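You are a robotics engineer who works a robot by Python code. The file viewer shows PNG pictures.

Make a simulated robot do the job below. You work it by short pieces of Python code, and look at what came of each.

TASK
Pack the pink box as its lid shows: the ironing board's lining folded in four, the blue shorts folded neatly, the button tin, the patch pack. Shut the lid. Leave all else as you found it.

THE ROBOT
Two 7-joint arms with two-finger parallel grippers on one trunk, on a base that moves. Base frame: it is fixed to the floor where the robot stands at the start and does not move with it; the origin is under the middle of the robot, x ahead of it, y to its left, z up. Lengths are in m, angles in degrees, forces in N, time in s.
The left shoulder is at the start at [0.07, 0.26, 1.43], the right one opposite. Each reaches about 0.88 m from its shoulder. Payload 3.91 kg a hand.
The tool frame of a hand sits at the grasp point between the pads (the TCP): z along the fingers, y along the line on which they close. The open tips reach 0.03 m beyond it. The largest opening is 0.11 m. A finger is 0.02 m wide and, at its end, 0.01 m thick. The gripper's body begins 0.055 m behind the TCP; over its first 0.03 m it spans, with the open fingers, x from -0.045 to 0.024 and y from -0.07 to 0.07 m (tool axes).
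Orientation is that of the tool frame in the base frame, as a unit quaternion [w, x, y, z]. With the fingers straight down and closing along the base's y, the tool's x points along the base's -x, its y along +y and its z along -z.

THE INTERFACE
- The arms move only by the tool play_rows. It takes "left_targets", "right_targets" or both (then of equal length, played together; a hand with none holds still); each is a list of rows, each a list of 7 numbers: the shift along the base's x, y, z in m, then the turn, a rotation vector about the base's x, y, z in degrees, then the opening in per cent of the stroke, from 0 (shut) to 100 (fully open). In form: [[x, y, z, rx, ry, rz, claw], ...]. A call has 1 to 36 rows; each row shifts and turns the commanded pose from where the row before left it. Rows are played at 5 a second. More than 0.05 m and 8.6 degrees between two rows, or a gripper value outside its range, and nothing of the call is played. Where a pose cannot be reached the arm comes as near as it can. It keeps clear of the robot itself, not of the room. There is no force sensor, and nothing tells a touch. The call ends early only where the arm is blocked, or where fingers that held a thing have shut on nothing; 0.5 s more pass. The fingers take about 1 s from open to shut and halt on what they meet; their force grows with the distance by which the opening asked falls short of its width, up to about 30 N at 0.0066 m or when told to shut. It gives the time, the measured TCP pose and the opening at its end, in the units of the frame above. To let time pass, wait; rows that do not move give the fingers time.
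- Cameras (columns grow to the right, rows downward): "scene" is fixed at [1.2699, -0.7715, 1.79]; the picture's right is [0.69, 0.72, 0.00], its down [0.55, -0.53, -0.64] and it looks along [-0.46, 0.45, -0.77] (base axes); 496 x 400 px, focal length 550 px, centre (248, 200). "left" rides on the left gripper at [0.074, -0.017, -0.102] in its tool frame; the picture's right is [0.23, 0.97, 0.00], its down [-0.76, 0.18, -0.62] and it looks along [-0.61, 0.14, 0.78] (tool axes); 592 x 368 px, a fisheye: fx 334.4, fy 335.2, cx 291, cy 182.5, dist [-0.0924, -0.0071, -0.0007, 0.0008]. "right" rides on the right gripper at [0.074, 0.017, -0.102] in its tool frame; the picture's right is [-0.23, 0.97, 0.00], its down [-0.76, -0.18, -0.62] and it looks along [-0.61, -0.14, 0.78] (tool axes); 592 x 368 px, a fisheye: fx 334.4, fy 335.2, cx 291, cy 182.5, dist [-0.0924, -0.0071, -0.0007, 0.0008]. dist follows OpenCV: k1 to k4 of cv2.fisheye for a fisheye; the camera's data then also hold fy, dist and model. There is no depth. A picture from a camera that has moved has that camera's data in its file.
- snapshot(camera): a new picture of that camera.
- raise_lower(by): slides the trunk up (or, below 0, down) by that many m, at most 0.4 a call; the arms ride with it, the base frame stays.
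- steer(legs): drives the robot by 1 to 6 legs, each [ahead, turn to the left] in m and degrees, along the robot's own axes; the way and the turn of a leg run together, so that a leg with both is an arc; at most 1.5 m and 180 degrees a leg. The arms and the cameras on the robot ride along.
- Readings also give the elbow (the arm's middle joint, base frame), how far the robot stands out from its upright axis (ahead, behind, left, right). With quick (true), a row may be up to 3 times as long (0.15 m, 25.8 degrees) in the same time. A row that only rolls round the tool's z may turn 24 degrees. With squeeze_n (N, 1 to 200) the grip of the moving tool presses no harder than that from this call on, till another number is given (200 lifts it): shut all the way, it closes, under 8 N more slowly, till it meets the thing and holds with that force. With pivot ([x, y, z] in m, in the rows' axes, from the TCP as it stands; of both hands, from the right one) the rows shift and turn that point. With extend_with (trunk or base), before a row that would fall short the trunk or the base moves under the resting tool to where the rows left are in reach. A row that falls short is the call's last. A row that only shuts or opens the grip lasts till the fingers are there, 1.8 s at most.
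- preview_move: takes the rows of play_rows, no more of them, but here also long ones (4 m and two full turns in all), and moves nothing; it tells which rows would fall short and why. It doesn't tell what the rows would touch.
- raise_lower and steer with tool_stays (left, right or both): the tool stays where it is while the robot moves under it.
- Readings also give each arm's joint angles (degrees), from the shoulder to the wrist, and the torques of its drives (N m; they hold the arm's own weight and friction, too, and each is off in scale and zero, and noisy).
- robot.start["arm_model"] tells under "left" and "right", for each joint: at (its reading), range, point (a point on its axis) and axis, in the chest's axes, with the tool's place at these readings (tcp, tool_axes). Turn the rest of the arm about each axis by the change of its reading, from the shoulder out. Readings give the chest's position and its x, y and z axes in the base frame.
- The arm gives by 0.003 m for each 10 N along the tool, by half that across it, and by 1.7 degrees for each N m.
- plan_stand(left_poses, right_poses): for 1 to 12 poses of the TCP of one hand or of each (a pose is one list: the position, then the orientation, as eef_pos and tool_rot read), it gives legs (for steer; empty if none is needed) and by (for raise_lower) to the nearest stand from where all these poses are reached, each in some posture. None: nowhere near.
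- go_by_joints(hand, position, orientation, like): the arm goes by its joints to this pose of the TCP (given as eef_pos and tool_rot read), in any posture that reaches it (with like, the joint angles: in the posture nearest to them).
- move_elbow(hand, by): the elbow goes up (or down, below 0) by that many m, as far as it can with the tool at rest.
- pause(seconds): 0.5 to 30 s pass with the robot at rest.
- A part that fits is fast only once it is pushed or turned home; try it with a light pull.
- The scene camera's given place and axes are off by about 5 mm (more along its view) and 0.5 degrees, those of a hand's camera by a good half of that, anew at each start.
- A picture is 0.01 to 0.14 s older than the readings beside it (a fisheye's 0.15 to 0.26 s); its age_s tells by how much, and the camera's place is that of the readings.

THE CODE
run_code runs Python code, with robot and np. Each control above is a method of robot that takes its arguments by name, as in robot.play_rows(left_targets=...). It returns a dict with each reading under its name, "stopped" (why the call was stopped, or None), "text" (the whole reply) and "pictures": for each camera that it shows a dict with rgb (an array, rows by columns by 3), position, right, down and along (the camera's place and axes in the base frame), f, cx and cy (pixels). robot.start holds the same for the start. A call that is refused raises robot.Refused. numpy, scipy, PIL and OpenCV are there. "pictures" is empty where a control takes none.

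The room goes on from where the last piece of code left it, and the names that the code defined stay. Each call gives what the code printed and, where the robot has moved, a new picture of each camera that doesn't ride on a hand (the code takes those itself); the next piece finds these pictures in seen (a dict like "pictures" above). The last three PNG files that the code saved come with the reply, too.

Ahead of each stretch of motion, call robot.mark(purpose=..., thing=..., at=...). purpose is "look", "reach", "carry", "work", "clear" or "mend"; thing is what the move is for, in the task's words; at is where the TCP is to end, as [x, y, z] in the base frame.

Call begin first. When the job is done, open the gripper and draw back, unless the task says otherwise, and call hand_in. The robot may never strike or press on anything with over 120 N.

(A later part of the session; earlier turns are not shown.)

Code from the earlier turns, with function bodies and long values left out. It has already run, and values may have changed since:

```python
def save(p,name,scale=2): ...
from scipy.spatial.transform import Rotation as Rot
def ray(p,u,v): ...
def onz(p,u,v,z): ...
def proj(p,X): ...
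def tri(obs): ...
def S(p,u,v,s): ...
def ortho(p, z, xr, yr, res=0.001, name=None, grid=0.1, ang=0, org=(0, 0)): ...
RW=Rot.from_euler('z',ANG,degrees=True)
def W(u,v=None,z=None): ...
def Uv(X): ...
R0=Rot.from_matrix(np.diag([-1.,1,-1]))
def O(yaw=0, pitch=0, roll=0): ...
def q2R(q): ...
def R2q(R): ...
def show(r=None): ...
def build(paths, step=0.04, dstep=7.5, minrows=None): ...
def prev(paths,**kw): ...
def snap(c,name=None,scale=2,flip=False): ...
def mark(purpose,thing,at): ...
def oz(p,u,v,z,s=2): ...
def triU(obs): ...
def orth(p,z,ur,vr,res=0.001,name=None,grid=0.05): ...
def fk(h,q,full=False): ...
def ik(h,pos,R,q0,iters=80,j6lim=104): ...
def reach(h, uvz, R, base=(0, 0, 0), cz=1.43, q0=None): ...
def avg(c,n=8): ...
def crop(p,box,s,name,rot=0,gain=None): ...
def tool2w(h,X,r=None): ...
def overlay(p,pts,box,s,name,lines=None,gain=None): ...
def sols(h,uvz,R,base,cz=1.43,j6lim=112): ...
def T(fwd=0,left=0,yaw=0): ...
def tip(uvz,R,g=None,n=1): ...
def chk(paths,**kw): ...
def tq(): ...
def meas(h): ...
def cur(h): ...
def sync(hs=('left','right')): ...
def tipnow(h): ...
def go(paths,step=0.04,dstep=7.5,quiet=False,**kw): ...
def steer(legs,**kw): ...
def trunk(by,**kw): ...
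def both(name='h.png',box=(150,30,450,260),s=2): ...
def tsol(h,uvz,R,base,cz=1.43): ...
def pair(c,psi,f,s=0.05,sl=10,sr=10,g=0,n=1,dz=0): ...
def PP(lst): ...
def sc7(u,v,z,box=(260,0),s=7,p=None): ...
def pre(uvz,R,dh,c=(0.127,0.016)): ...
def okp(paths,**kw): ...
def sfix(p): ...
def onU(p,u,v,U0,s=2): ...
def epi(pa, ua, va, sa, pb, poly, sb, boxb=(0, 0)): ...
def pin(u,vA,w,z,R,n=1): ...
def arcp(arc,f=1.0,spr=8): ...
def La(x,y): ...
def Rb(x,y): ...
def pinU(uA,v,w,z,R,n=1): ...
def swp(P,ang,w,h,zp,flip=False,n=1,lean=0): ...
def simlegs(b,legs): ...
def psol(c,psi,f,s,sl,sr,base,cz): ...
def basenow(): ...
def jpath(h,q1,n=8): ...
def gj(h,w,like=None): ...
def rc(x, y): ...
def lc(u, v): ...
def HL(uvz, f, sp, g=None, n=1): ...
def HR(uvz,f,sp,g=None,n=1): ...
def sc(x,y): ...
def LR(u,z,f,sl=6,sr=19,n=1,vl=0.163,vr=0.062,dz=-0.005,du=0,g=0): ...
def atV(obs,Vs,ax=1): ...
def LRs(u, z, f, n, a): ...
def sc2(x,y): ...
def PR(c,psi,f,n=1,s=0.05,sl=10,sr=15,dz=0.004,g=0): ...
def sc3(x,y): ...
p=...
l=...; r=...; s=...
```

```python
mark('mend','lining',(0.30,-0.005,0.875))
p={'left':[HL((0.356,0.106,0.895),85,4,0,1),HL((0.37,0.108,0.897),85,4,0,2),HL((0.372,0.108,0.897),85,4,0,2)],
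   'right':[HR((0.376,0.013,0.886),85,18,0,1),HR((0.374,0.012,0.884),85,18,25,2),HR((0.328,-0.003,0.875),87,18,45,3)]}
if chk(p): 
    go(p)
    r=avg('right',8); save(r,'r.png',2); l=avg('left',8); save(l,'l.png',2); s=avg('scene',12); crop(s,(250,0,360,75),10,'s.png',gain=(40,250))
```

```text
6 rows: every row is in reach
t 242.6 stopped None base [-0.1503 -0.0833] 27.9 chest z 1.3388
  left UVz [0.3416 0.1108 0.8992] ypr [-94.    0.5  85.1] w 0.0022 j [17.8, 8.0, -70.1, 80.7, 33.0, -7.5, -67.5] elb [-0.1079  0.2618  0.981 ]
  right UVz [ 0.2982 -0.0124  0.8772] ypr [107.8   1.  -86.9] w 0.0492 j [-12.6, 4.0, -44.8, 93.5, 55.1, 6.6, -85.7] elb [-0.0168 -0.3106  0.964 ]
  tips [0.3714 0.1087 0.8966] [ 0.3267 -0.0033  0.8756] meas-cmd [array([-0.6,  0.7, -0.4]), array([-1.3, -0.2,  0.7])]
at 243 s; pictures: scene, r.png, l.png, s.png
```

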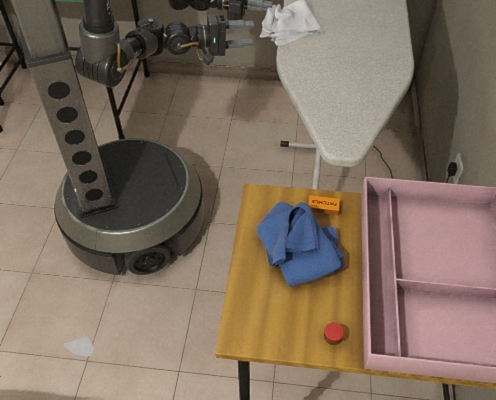

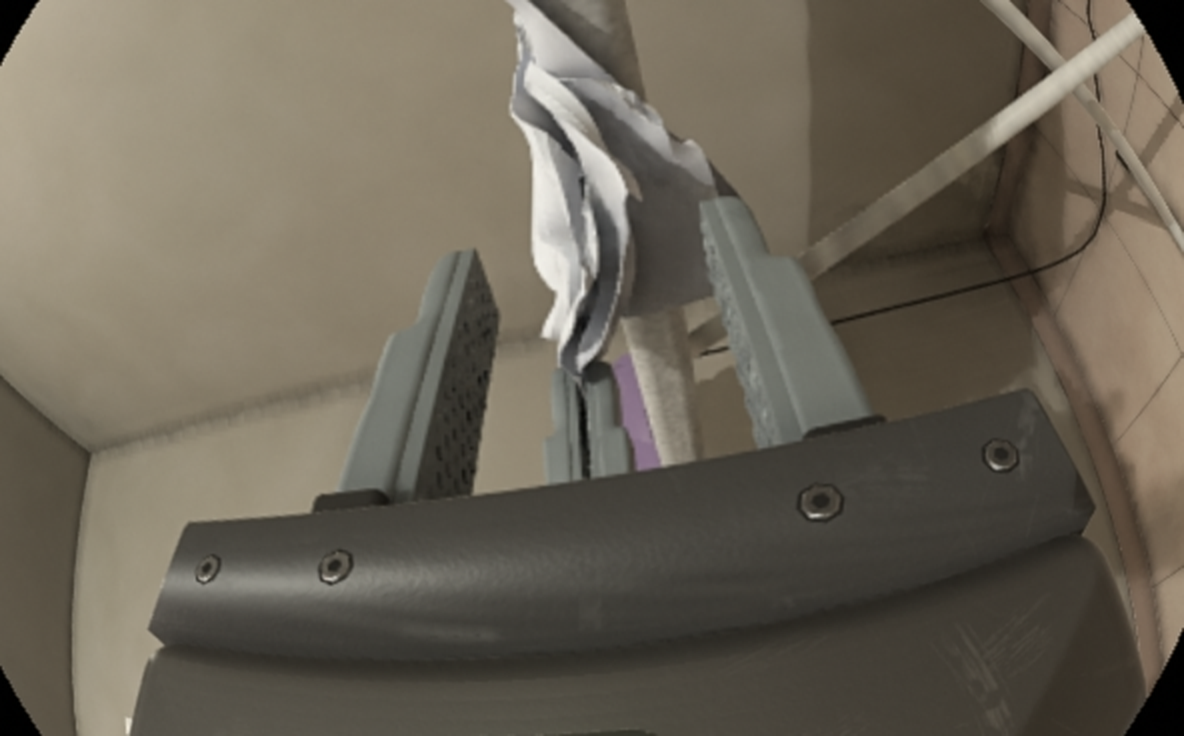

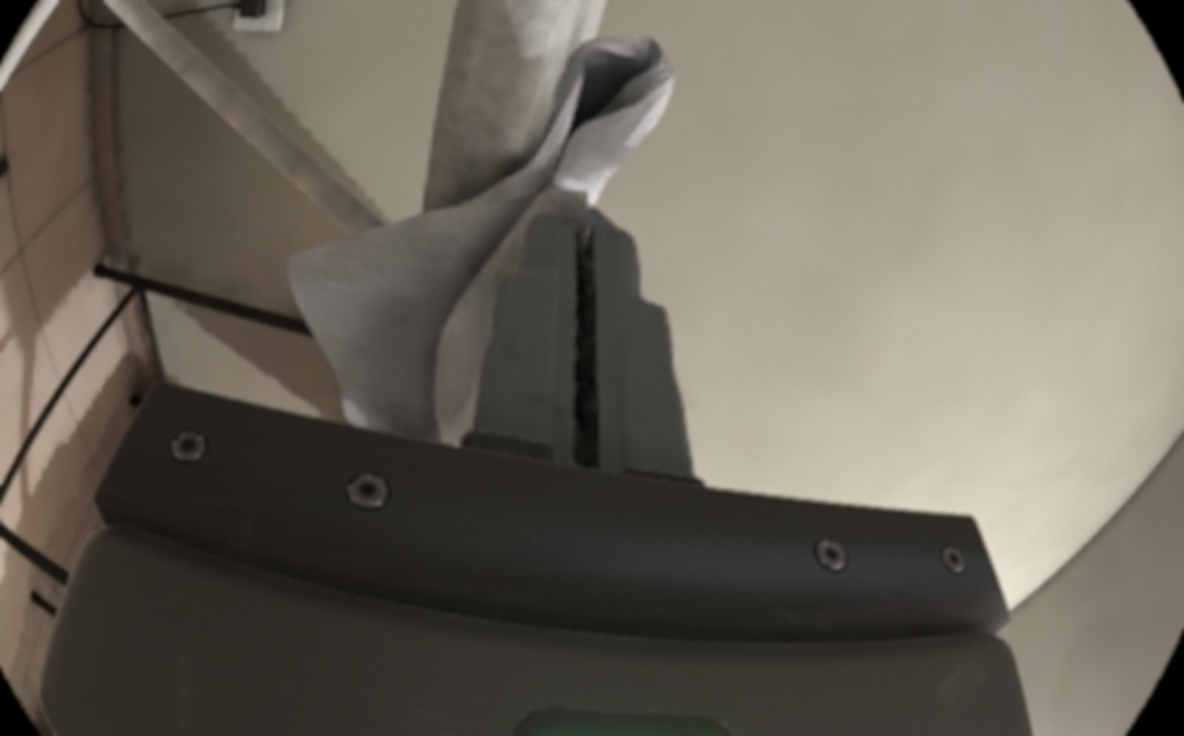

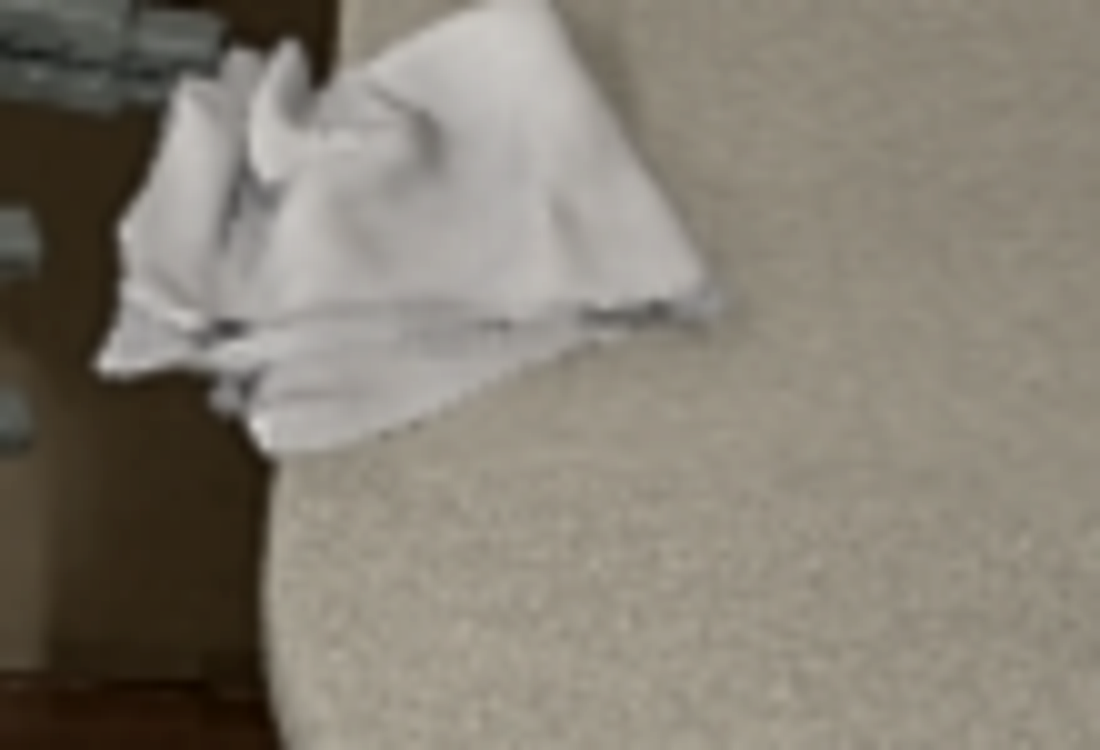

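```python
r=avg('right',10); s=avg('scene',16); sf=sfix(s)
crop(r,(235,0,375,200),6,'r.png',rot=-90,gain=(50,235)); crop(s,(255,10,295,50),24,'s.png',gain=(40,220))
print('L3 corner',triU([S(r,639,198,2),sc2(100,370)]))
for q in [(588,200),(592,235),(586,170)]: print('L4',q,triU([S(r,*q,2),sc2(128,290)]))
```

```text
L3 corner (array([ 0.3437, -0.0027,  0.8597]), [0.0006, 0.0006])
L4 (588, 200) (array([0.3527, 0.0062, 0.8762]), [0.0054, 0.0054])
L4 (592, 235) (array([0.3507, 0.0142, 0.8749]), [0.0018, 0.0018])
L4 (586, 170) (array([ 0.3542, -0.0005,  0.8771]), [0.0084, 0.0084])
at 243 s; pictures: r.png, s.png
```

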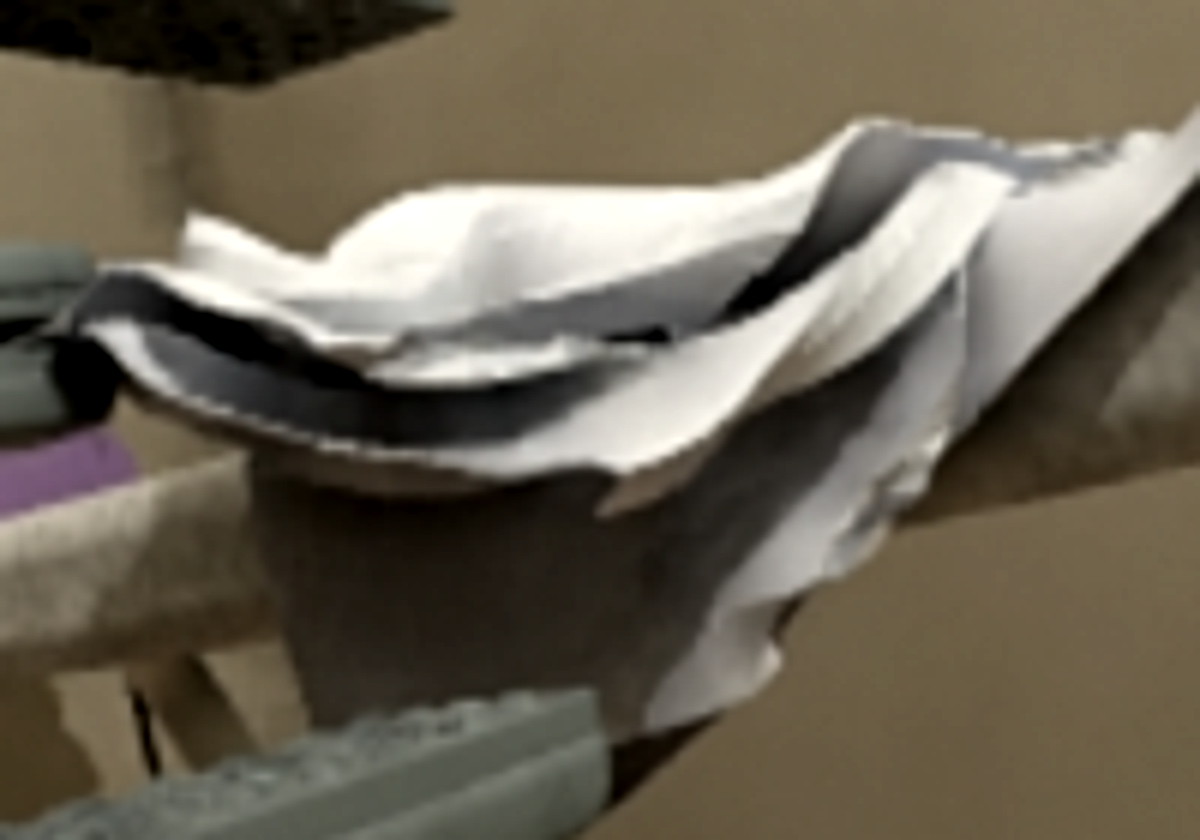

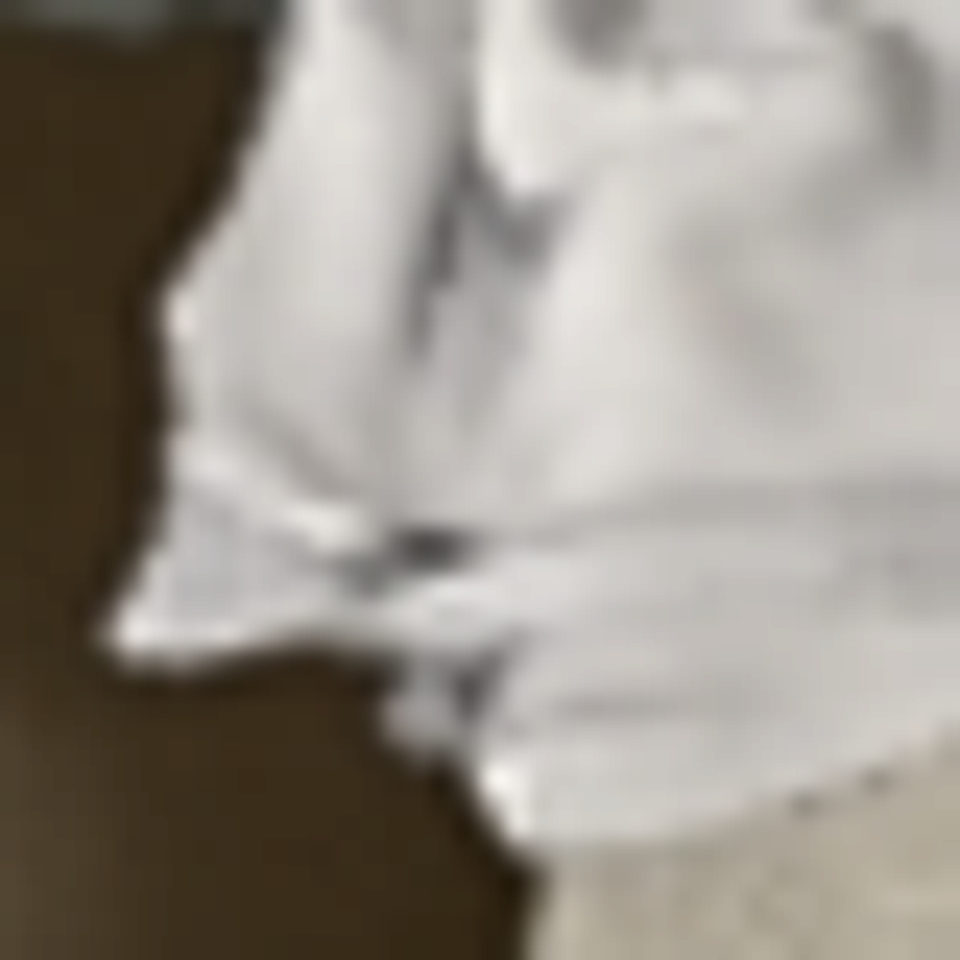

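```python
mark('reach','lining',(0.343,0.013,0.885))
p={'right':[HR((0.335,0.012,0.887),85,18,27,2),HR((0.372,0.024,0.8865),85,18,27,4)]}
if chk(p): 
    go(p)
    r=avg('right',8); crop(r,(220,0,380,240),5,'r.png',rot=-90,gain=(50,230)); s=avg('scene',12); crop(s,(250,0,360,75),10,'s.png',gain=(40,250))
```

```text
6 rows: every row is in reach
t 244.1 stopped None base [-0.1504 -0.0833] 27.9 chest z 1.3388
  left UVz [0.3417 0.1109 0.8989] ypr [-94.    0.6  85.1] w 0.0022 j [17.8, 8.0, -70.1, 80.7, 33.0, -7.5, -67.5] elb [-0.1079  0.2618  0.981 ]
  right UVz [0.3426 0.0155 0.8891] ypr [107.8   1.3 -85.2] w 0.0303 j [-6.6, 2.4, -42.6, 92.3, 52.5, -0.1, -87.0] elb [ 0.0139 -0.2828  0.96  ]
  tips [0.3715 0.1087 0.8963] [0.371  0.0247 0.8866] meas-cmd [array([-0.5,  0.8, -0.7]), array([-1. ,  0.8,  0.1])]
at 244 s; pictures: scene, r.png, s.png
```

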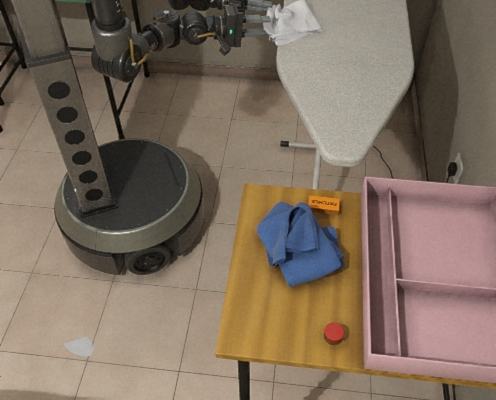

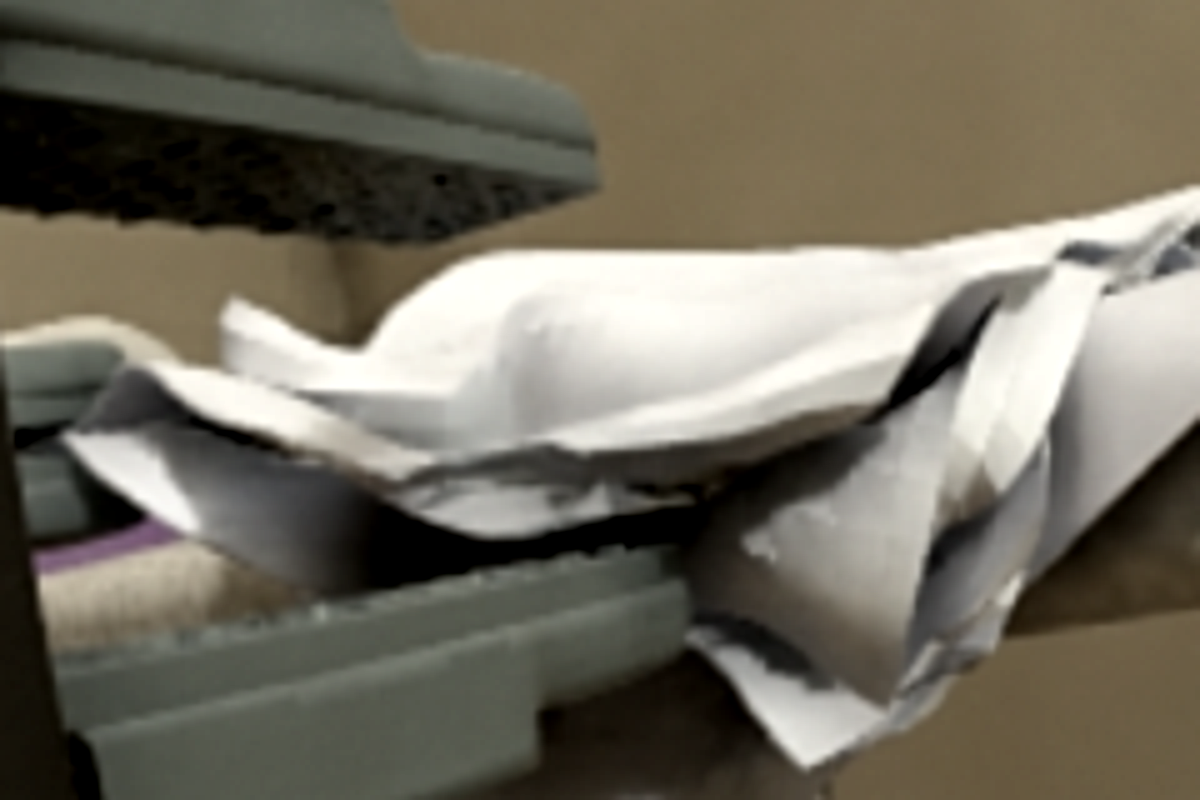

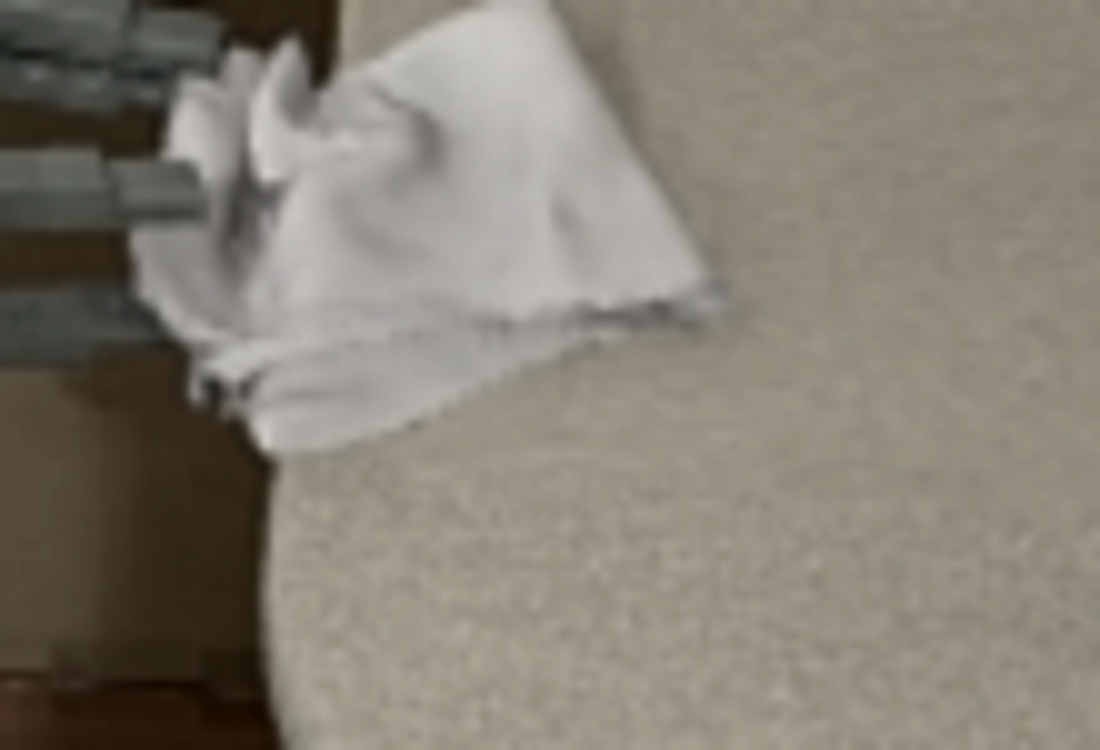

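```python
mark('mend','lining',(0.36,-0.05,0.97))
go({'right':[HR((0.373,0.024,0.882),85,18,0,3),(None,None,0,1)]},quiet=True)
p={'left':[HL((0.368,0.11,0.895),85,4,30,2),HL((0.33,0.112,0.885),85,6,50,2),HL((0.32,0.07,0.86),90,6,55,3)],
   'right':[HR((0.374,0.022,0.888),85,18,0,2),HR((0.378,0.012,0.91),83,18,0,2),HR((0.39,-0.035,0.965),78,20,0,3)]}
if chk(p): 
    go(p)
    l=avg('left',8); save(l,'l.png',2); r=avg('right',8); save(r,'r.png',2); s=avg('scene',12); crop(s,(250,0,360,75),10,'s.png',gain=(40,250))
```

```text
7 rows: every row is in reach
t 247.8 stopped None base [-0.1504 -0.0833] 27.9 chest z 1.3394
  left UVz [0.2896 0.0736 0.8599] ypr [-96.   -0.1  90.1] w 0.0592 j [11.0, 6.3, -72.9, 74.3, 38.1, 6.9, -69.0] elb [-0.1412  0.231   0.969 ]
  right UVz [ 0.3614 -0.0457  0.9711] ypr [109.3   3.9 -78.5] w 0.0022 j [-9.1, 12.5, -39.8, 119.2, 52.0, -23.3, -95.1] elb [ 0.0324 -0.3499  0.967 ]
  tips [0.3194 0.0705 0.86  ] [ 0.389  -0.0356  0.9651] meas-cmd [array([-0.6,  0.5, -0.1]), array([-1. , -0.4,  0.2])]
at 248 s; pictures: scene, l.png, r.png, s.png
```

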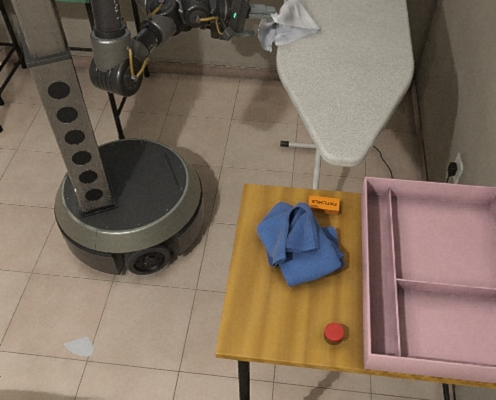

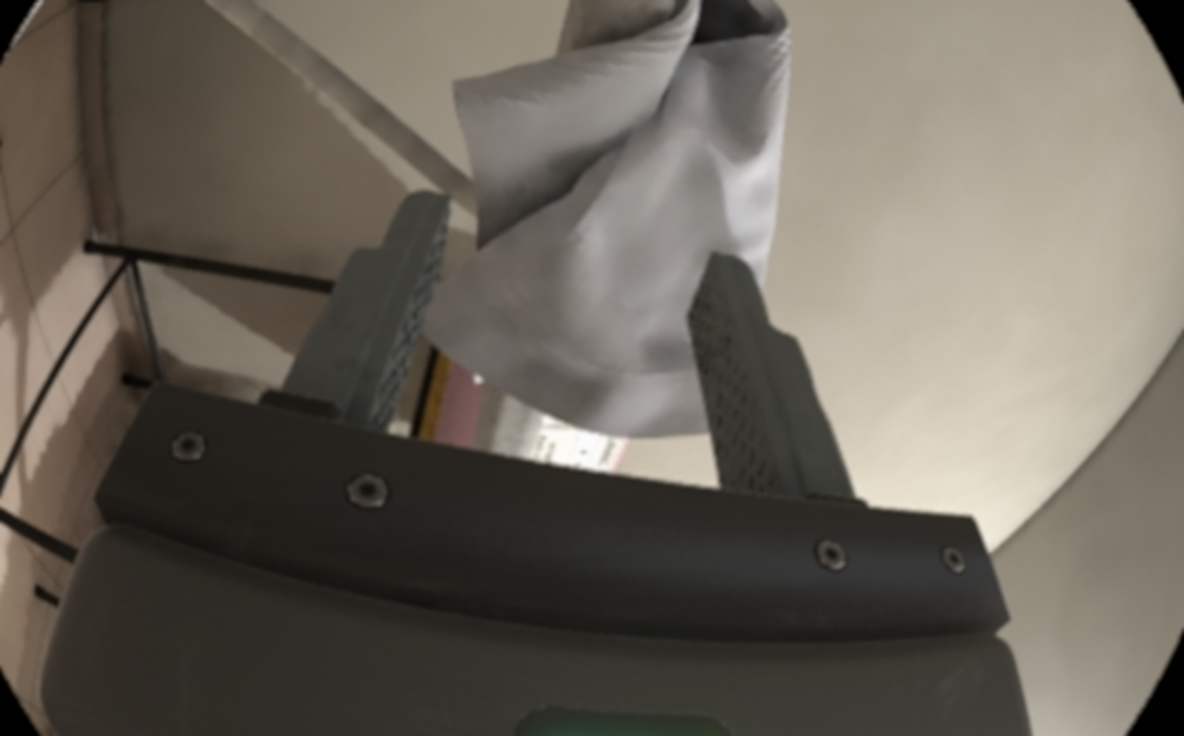

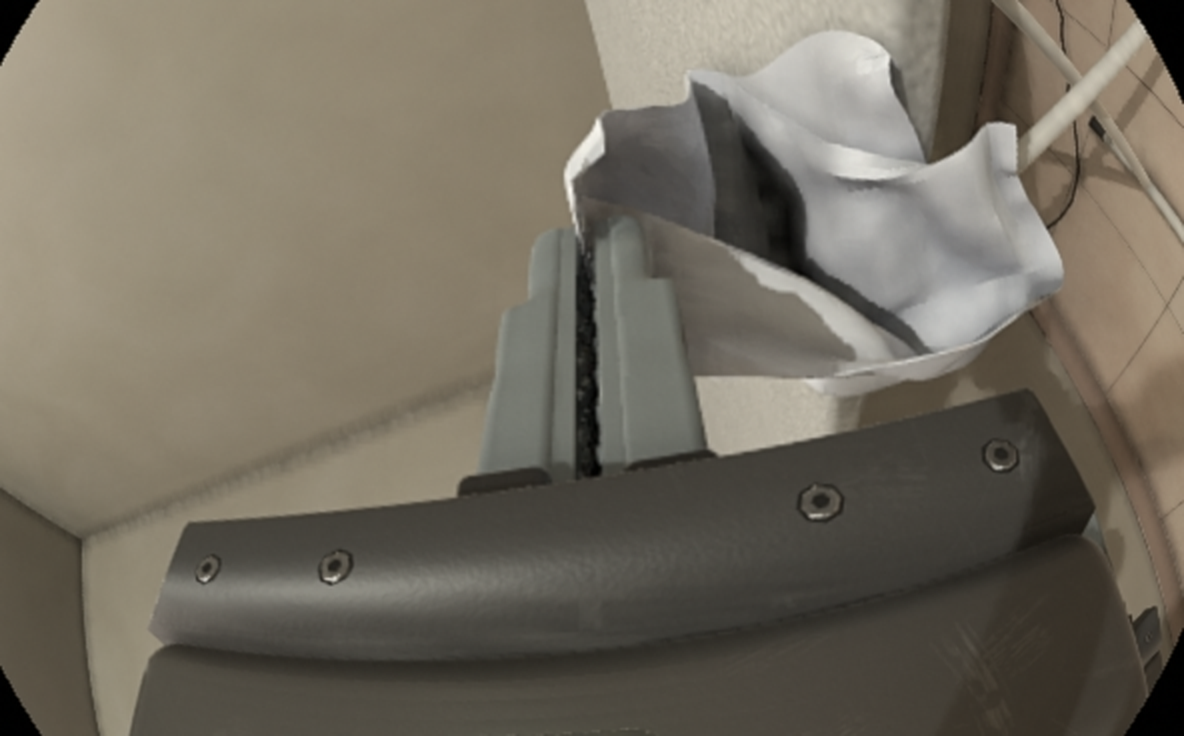

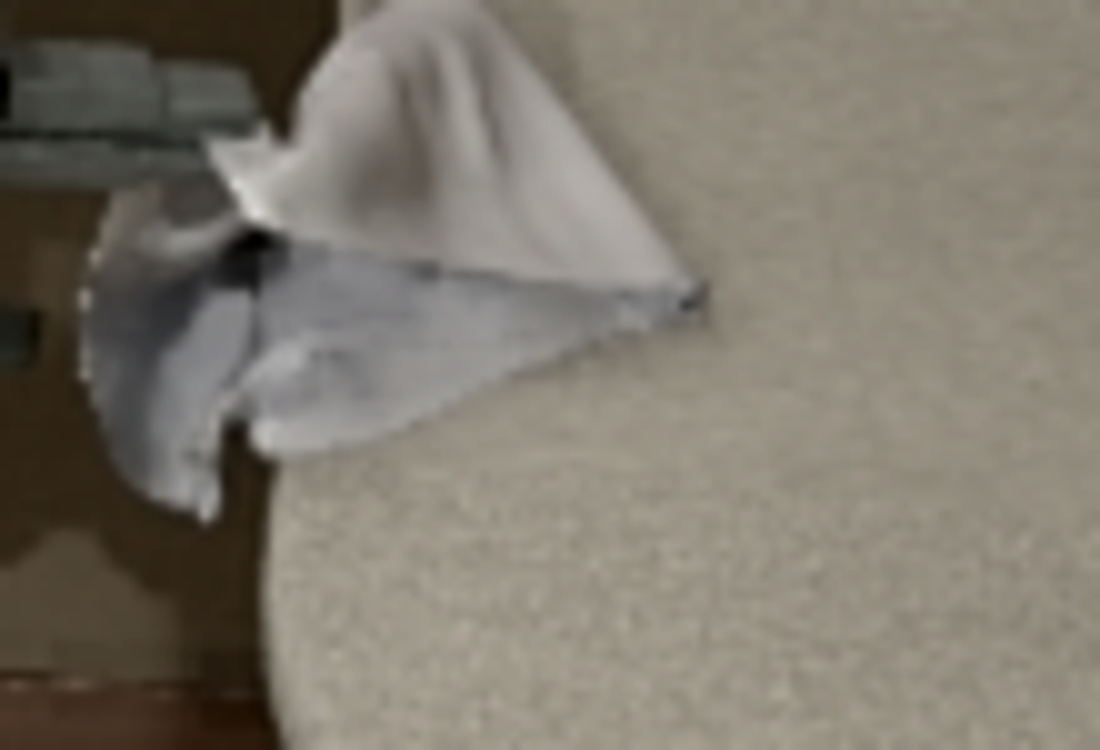

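```python
mark('mend','lining',(0.36,0.0,1.15))
p={'left':[HL((0.29,0.085,0.87),90,10,55,3),HL((0.28,0.09,0.885),90,12,55,3)],
   'right':[HR((0.39,-0.02,1.05),82,20,0,3),HR((0.385,0.01,1.15),88,20,0,4)]}
if chk(p): 
    go(p)
    l=avg('left',8); save(l,'l.png',2); r=avg('right',8); save(r,'r.png',2); s=avg('scene',12); crop(s,(230,0,340,75),10,'s.png',gain=(40,250))
```

```text
7 rows: every row is in reach
t 250.2 stopped None base [-0.1504 -0.0833] 27.9 chest z 1.3391
  left UVz [0.2506 0.0974 0.8847] ypr [-101.6   -0.1   89.9] w 0.0592 j [11.2, 17.0, -75.0, 88.5, 34.3, 3.5, -69.1] elb [-0.1753  0.2917  0.977 ]
  right UVz [ 0.3556 -0.0002  1.1508] ypr [109.8   0.6 -88.2] w 0.0022 j [0.2, -7.3, -39.4, 138.1, 59.4, -30.9, -136.5] elb [ 0.0258 -0.2057  0.966 ]
  tips [0.28   0.0914 0.8847] [0.3838 0.01   1.1498] meas-cmd [array([-0.1,  1.2, -0.3]), array([-1.3,  0.1, -0.2])]
at 252 s; pictures: scene, l.png, r.png, s.png
```

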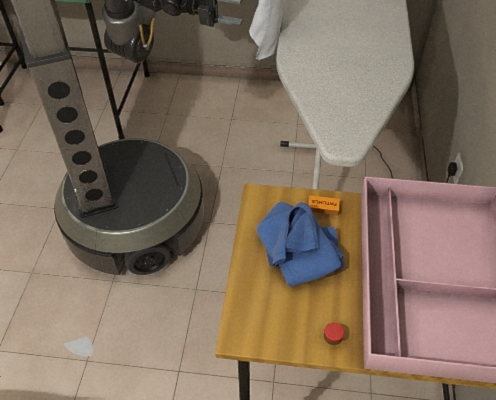

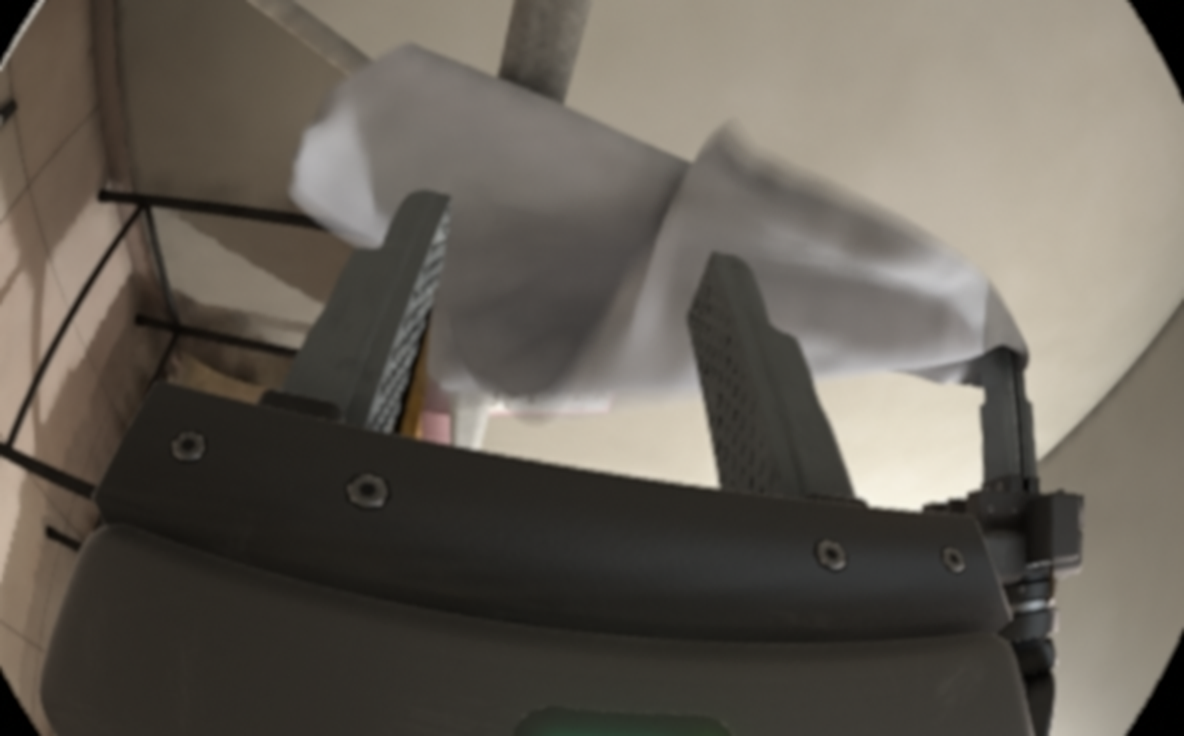

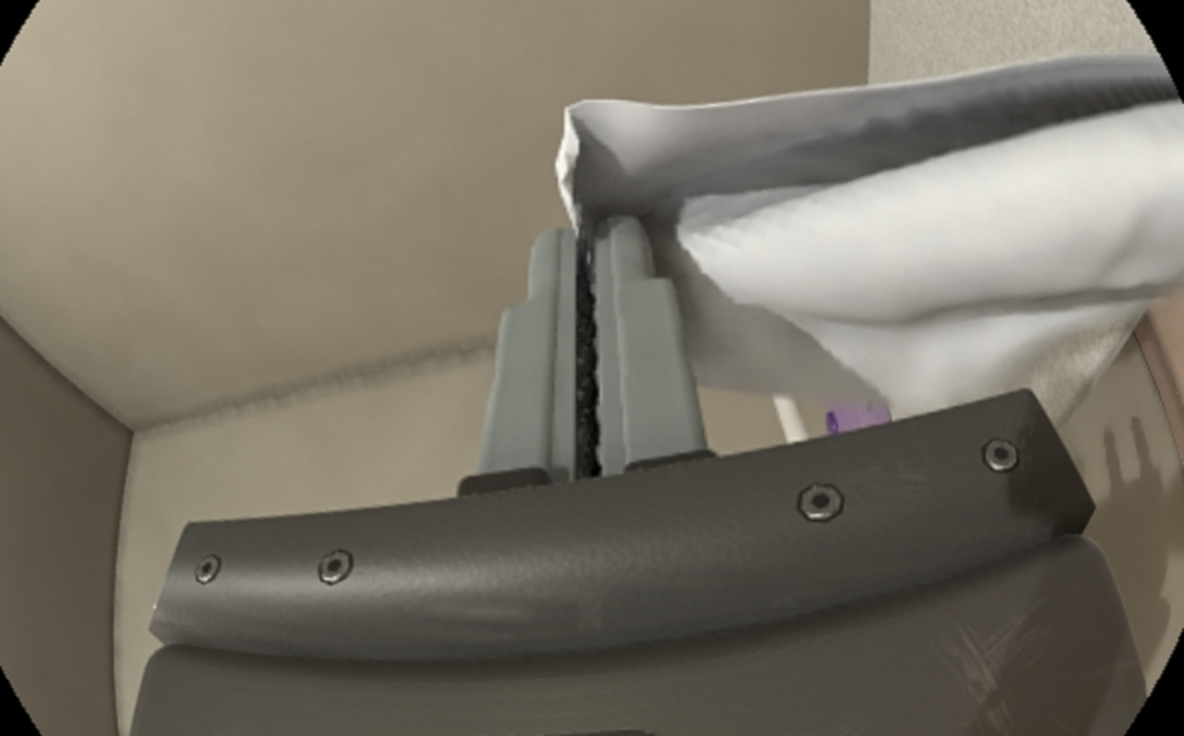

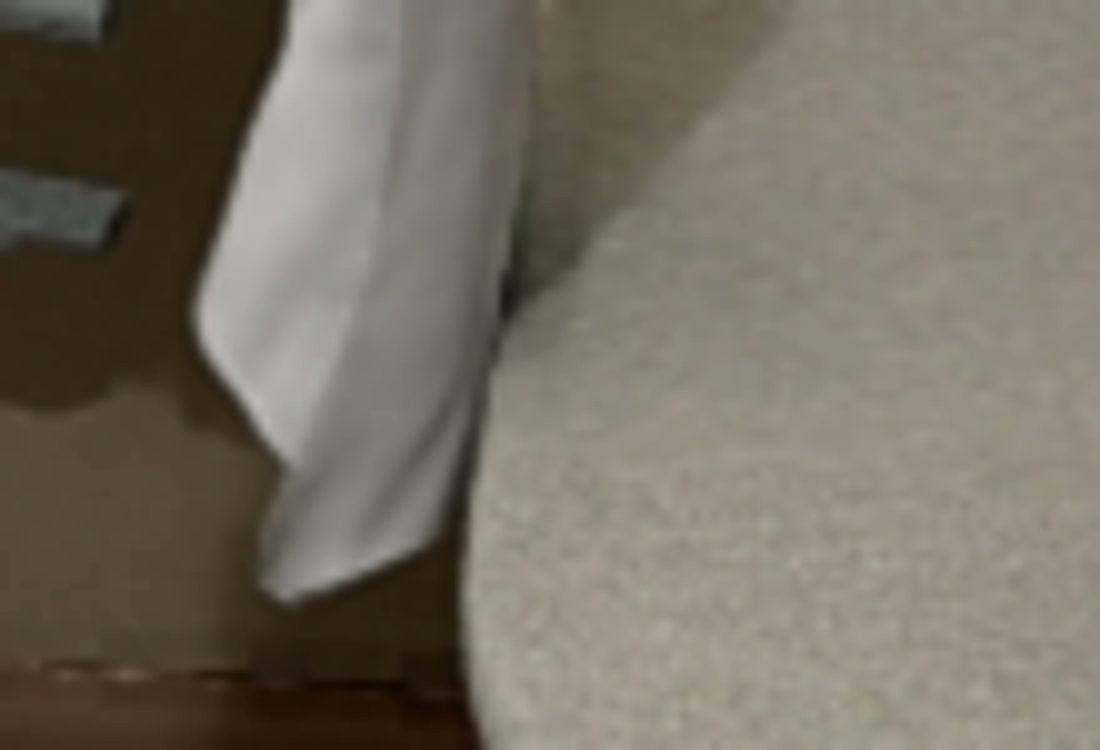

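```python
l=avg('left',12); r=avg('right',4); s=avg('scene',16); sf=sfix(s)
crop(l,(120,0,540,240),3,'l.png',rot=90,gain=(70,200)); crop(s,(235,0,295,70),15,'s.png',gain=(60,220))
```

```text
at 253 s; pictures: l.png, s.png
```

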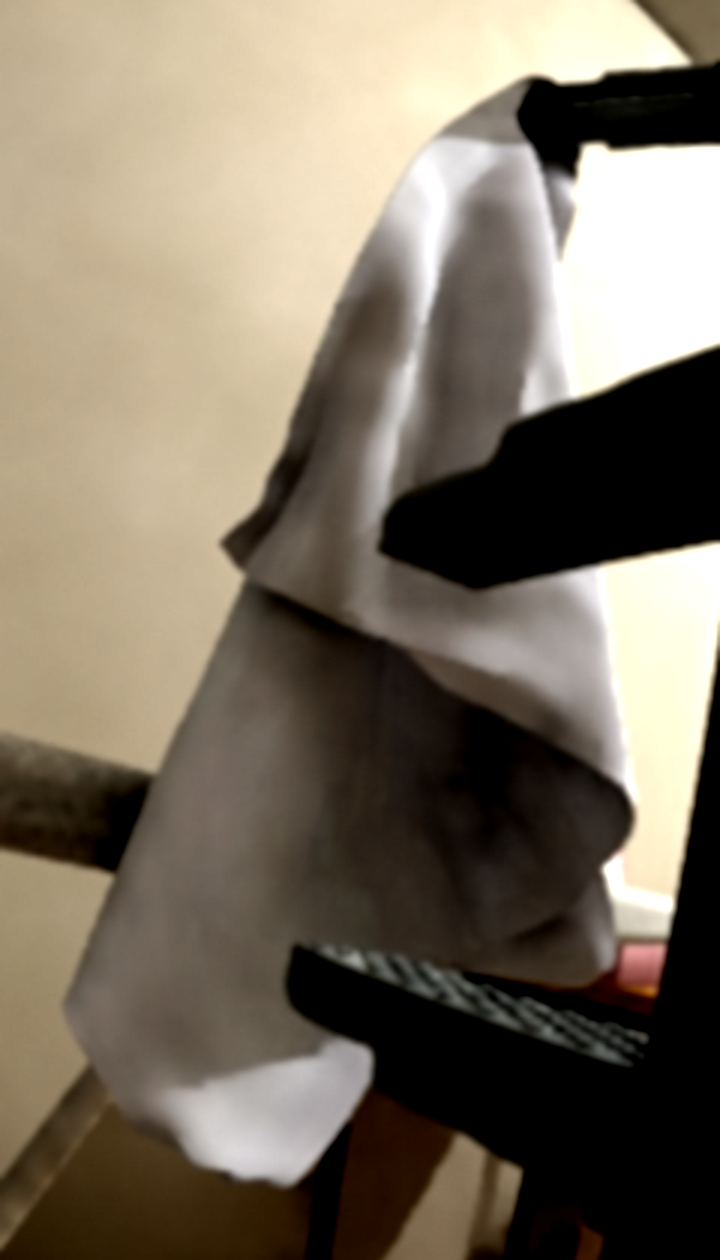

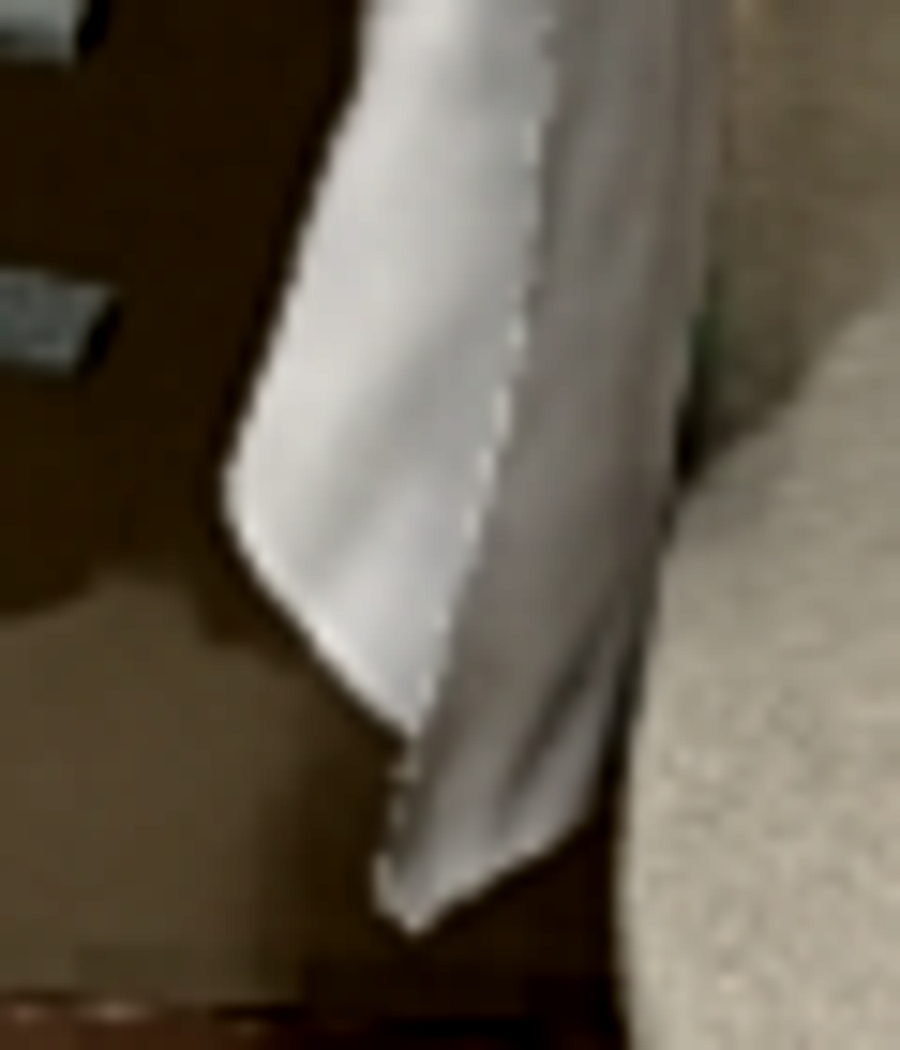

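```python
def lc2(x,y): return (l,120+(1260-y)/3-.5,x/3-.5)
Tr=tipnow('right')
def ray(obs):
    p_=obs[0]; o=np.array(p_['position'])
    for dz in (-0.01,0.01):
        X0=onz(*obs,o[2]+dz); 
        if (X0-o)@np.array(p_['along'])>0: break
    return Uv(o),Uv((X0-o)/np.linalg.norm(X0-o))
for nm,q in dict(c=(222,542),curl=(632,815),bot=(290,1185),lowleft=(66,1005),r2=(600,980)).items():
    o,d_=ray(lc2(*q)); print(nm,[(np.round(o+d_*t,3).tolist(),round(np.linalg.norm(o+d_*t-Tr),3),np.round(proj(r,W(o+d_*t))*2).tolist(),np.round((proj(sf,W(o+d_*t))-[235,0])*15).tolist()) for t in (0.18,0.22,0.26,0.30)])
save(r,'r.png',2)
```

```text
Traceback (most recent call last):
  File "code149", line 10, in <module>
    o,d_=ray(lc2(*q)); print(nm,[(np.round(o+d_*t,3).tolist(),round(np.linalg.norm(o+d_*t-Tr),3),np.round(proj(r,W(o+d_*t))*2).tolist(),np.round((proj(sf,W(o+d_*t))-[235,0])*15).tolist()) for t in (0.18,0.22,0.26,0.30)])
         ~~~^^^^^^^^^
  File "code149", line 6, in ray
    X0=onz(*obs,o[2]+dz);
  File "code2", line 18, in onz
    o,d=ray(p,u,v); return o+d*(z-o[2])/d[2]
        ~~~^^^^^^^
TypeError: ray() takes 1 positional argument but 3 were given
at 253 s; pictures: none, as the robot has not moved
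```

```python
import linecache
src=''.join(linecache.getlines('code2')); i=src.index('def ray'); j=src.index('\ndef ',i+5); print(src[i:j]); exec(src[i:j])
def rayU(obs):
    o,d_=ray(*obs); return Uv(o),Uv(d_/np.linalg.norm(d_))
for nm,q in dict(c=(222,542),curl=(632,815),bot=(290,1185),lowleft=(66,1005),r2=(600,980)).items():
    o,d_=rayU(lc2(*q)); print(nm)
    for t in (0.18,0.22,0.26,0.30): print('   ',np.round(o+d_*t,3).tolist(),round(np.linalg.norm(o+d_*t-Tr),3),np.round(proj(r,W(o+d_*t))*2).tolist(),np.round((proj(sf,W(o+d_*t))-[235,0])*15).tolist())
save(r,'r.png',2)
```

```text
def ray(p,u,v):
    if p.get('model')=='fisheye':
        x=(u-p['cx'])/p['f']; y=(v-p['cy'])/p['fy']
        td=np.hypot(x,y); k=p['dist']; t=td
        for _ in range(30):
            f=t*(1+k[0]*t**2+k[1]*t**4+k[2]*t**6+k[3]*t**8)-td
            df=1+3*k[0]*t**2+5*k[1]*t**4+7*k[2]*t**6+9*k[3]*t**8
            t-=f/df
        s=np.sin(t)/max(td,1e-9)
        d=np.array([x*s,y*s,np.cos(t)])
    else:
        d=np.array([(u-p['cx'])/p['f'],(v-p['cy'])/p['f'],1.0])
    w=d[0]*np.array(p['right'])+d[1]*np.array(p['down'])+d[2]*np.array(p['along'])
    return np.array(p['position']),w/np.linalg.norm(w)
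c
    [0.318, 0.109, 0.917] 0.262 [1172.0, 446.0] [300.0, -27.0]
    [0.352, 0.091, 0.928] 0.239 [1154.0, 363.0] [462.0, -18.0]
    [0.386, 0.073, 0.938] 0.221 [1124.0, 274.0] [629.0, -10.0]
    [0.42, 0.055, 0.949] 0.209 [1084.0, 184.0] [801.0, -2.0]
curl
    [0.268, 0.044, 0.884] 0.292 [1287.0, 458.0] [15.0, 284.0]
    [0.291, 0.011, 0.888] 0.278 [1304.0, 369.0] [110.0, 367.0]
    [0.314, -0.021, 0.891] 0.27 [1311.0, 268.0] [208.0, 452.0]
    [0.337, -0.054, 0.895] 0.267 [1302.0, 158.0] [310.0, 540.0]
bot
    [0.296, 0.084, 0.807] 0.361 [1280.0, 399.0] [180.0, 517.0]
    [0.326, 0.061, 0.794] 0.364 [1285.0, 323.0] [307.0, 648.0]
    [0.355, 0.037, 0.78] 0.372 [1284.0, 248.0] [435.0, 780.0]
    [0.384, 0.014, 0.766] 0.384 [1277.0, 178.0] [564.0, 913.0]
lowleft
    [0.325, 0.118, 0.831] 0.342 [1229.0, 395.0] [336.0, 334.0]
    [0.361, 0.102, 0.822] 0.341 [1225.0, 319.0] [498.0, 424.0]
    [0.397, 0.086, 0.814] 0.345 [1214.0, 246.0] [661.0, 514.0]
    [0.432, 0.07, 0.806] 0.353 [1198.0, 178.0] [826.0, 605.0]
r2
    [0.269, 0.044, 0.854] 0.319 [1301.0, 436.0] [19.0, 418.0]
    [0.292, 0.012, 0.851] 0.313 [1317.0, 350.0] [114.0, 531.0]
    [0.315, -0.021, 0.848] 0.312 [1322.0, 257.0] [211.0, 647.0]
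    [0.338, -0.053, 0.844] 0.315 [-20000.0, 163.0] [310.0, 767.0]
at 253 s; pictures: r.png
```

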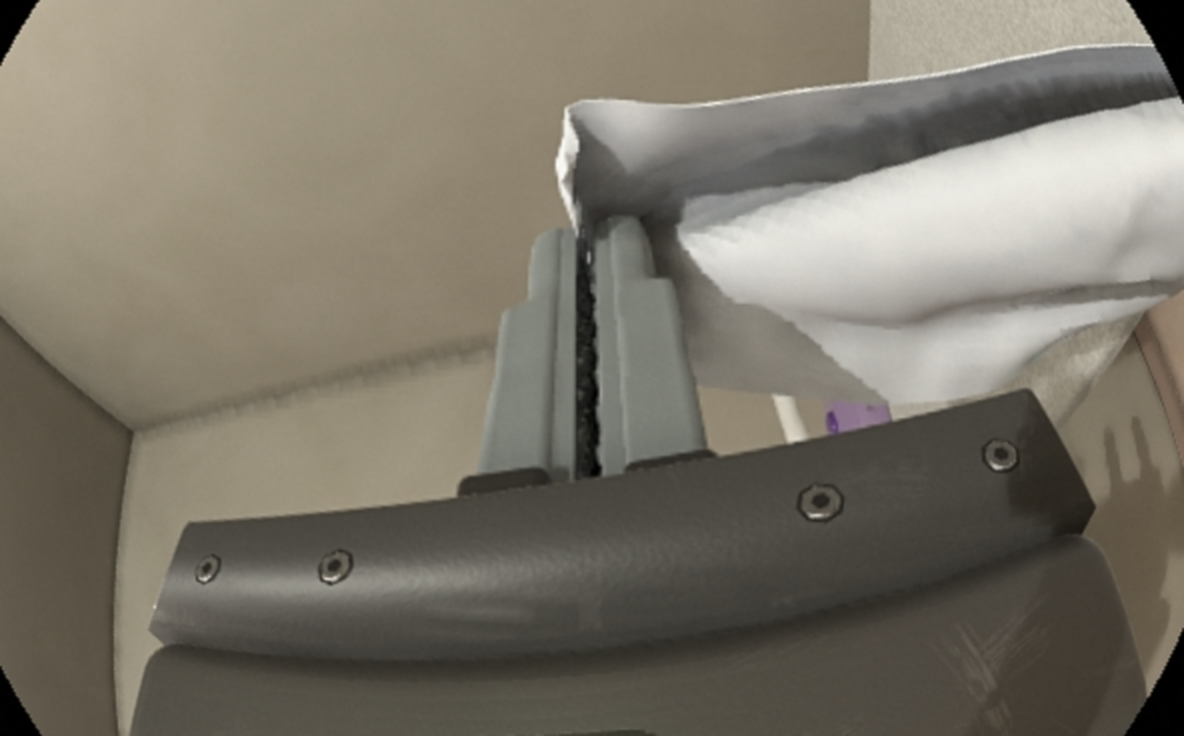

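```python
def D(az,f,gam): return RW*Rot.from_euler('z',az,degrees=True)*Rot.from_euler('y',-f,degrees=True)*Rot.from_euler('z',gam,degrees=True)*R0
for azr in (60,70,80):
  for tr in [(0.36,0.0,1.18),(0.36,-0.03,1.18)]:
    p={'left':[tip((0.255,0.13,0.92),D(-22,90,-135),45,3),tip((0.24,0.16,0.96),D(-35,85,-180),40,3)],
       'right':[tip((0.37,0.005,1.17),D(40,90,90),0,3),tip(tr,D(azr,90,90),0,3)]}
    print(azr,tr,okp(p)[1][:200])
```

```text
60 (0.36, 0.0, 1.18) right hand would fall short: row 7, 9 (row 7: joint 4 at its end (1 is at the shoulder); short by 0.005 m and 3.0 degrees; another posture of the arm reaches the last pose; with extend_with the robot 
60 (0.36, -0.03, 1.18) right hand would fall short: row 7, 8, 9, 10, 11, 12, 14 (row 7: joint 4 at its end (1 is at the shoulder); short by 0.005 m and 3.0 degrees; the last pose is in reach with the trunk moved by 0.05 m; 
70 (0.36, 0.0, 1.18) right hand would fall short: row 7 (row 7: joint 4 at its end (1 is at the shoulder); short by 0.005 m and 3.0 degrees; another posture of the arm reaches the last pose; with extend_with the robot loo
70 (0.36, -0.03, 1.18) right hand would fall short: row 7, 8, 9 (row 7: joint 4 at its end (1 is at the shoulder); short by 0.005 m and 3.0 degrees; another posture of the arm reaches the last pose; with extend_with the rob
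80 (0.36, 0.0, 1.18) right hand would fall short: row 7 (row 7: joint 4 at its end (1 is at the shoulder); short by 0.005 m and 3.0 degrees; another posture of the arm reaches the last pose; with extend_with the robot loo
80 (0.36, -0.03, 1.18) right hand would fall short: row 7, 8 (row 7: joint 4 at its end (1 is at the shoulder); short by 0.005 m and 3.0 degrees; another posture of the arm reaches the last pose; with extend_with the robot
at 253 s; pictures: scene
```

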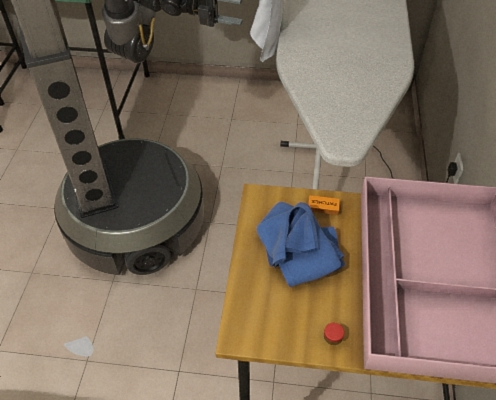

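```python
mark('mend','lining',(0.356,0.0,1.24))
trunk(0.088)
for azr,tr in [(65,(0.37,0.05,1.22)),(60,(0.38,0.06,1.22)),(60,(0.39,0.08,1.21))]:
    p={'left':[tip((0.255,0.16,0.985),D(-22,90,-135),45,3),tip((0.25,0.21,1.0),D(-35,85,-180),40,3)],
       'right':[tip((0.38,0.035,1.23),D(40,90,90),0,4),tip(tr,D(azr,90,90),0,4)]}
    ok,t=okp(p); print(azr,tr,t[:200])
    if ok: break
if ok:
    mark('reach','lining',(0.225,0.227,1.0))
    go(p); robot.pause(seconds=1.0)
    l=avg('left',8); save(l,'l.png',2); r=avg('right',4); save(r,'r.png',2); s=avg('scene',12); crop(s,(230,0,340,75),10,'s.png',gain=(40,250))
```

```text
t 254.6 stopped None base [-0.1504 -0.0833] 27.9 chest z 1.4267
  left UVz [0.2507 0.0975 0.9715] ypr [-102.1   -0.1   89.8] w 0.0592 j [11.6, 17.3, -75.5, 88.3, 34.4, 3.7, -68.5] elb [-0.1742  0.2946  1.066 ]
  right UVz [ 0.3558 -0.0008  1.2379] ypr [109.8   0.6 -88.2] w 0.0022 j [0.3, -7.2, -39.6, 138.1, 59.6, -30.9, -136.5] elb [ 0.0266 -0.2063  1.054 ]
65 (0.37, 0.05, 1.22) every row is in reach
t 258.1 stopped None base [-0.1504 -0.0833] 27.9 chest z 1.4267
  left UVz [0.2252 0.2277 1.0027] ypr [147.3 -85.1   2.6] w 0.0451 j [38.6, 41.3, -96.6, 93.0, 24.7, 16.2, -131.8] elb [-0.1474  0.4698  1.187 ]
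  right UVz [0.3569 0.0224 1.2215] ypr [155.   -0.3 -89.7] w 0.0022 j [21.9, 47.8, -54.9, 132.2, 15.7, -26.7, -51.3] elb [ 0.2618 -0.4554  1.18  ]
  tips [0.2496 0.2104 1.0002] [0.3696 0.0496 1.2214] meas-cmd [array([-0.3,  0.5,  0.1]), array([-0.4, -0.4,  1.5])]
at 261 s; pictures: scene, l.png, r.png, s.png
```

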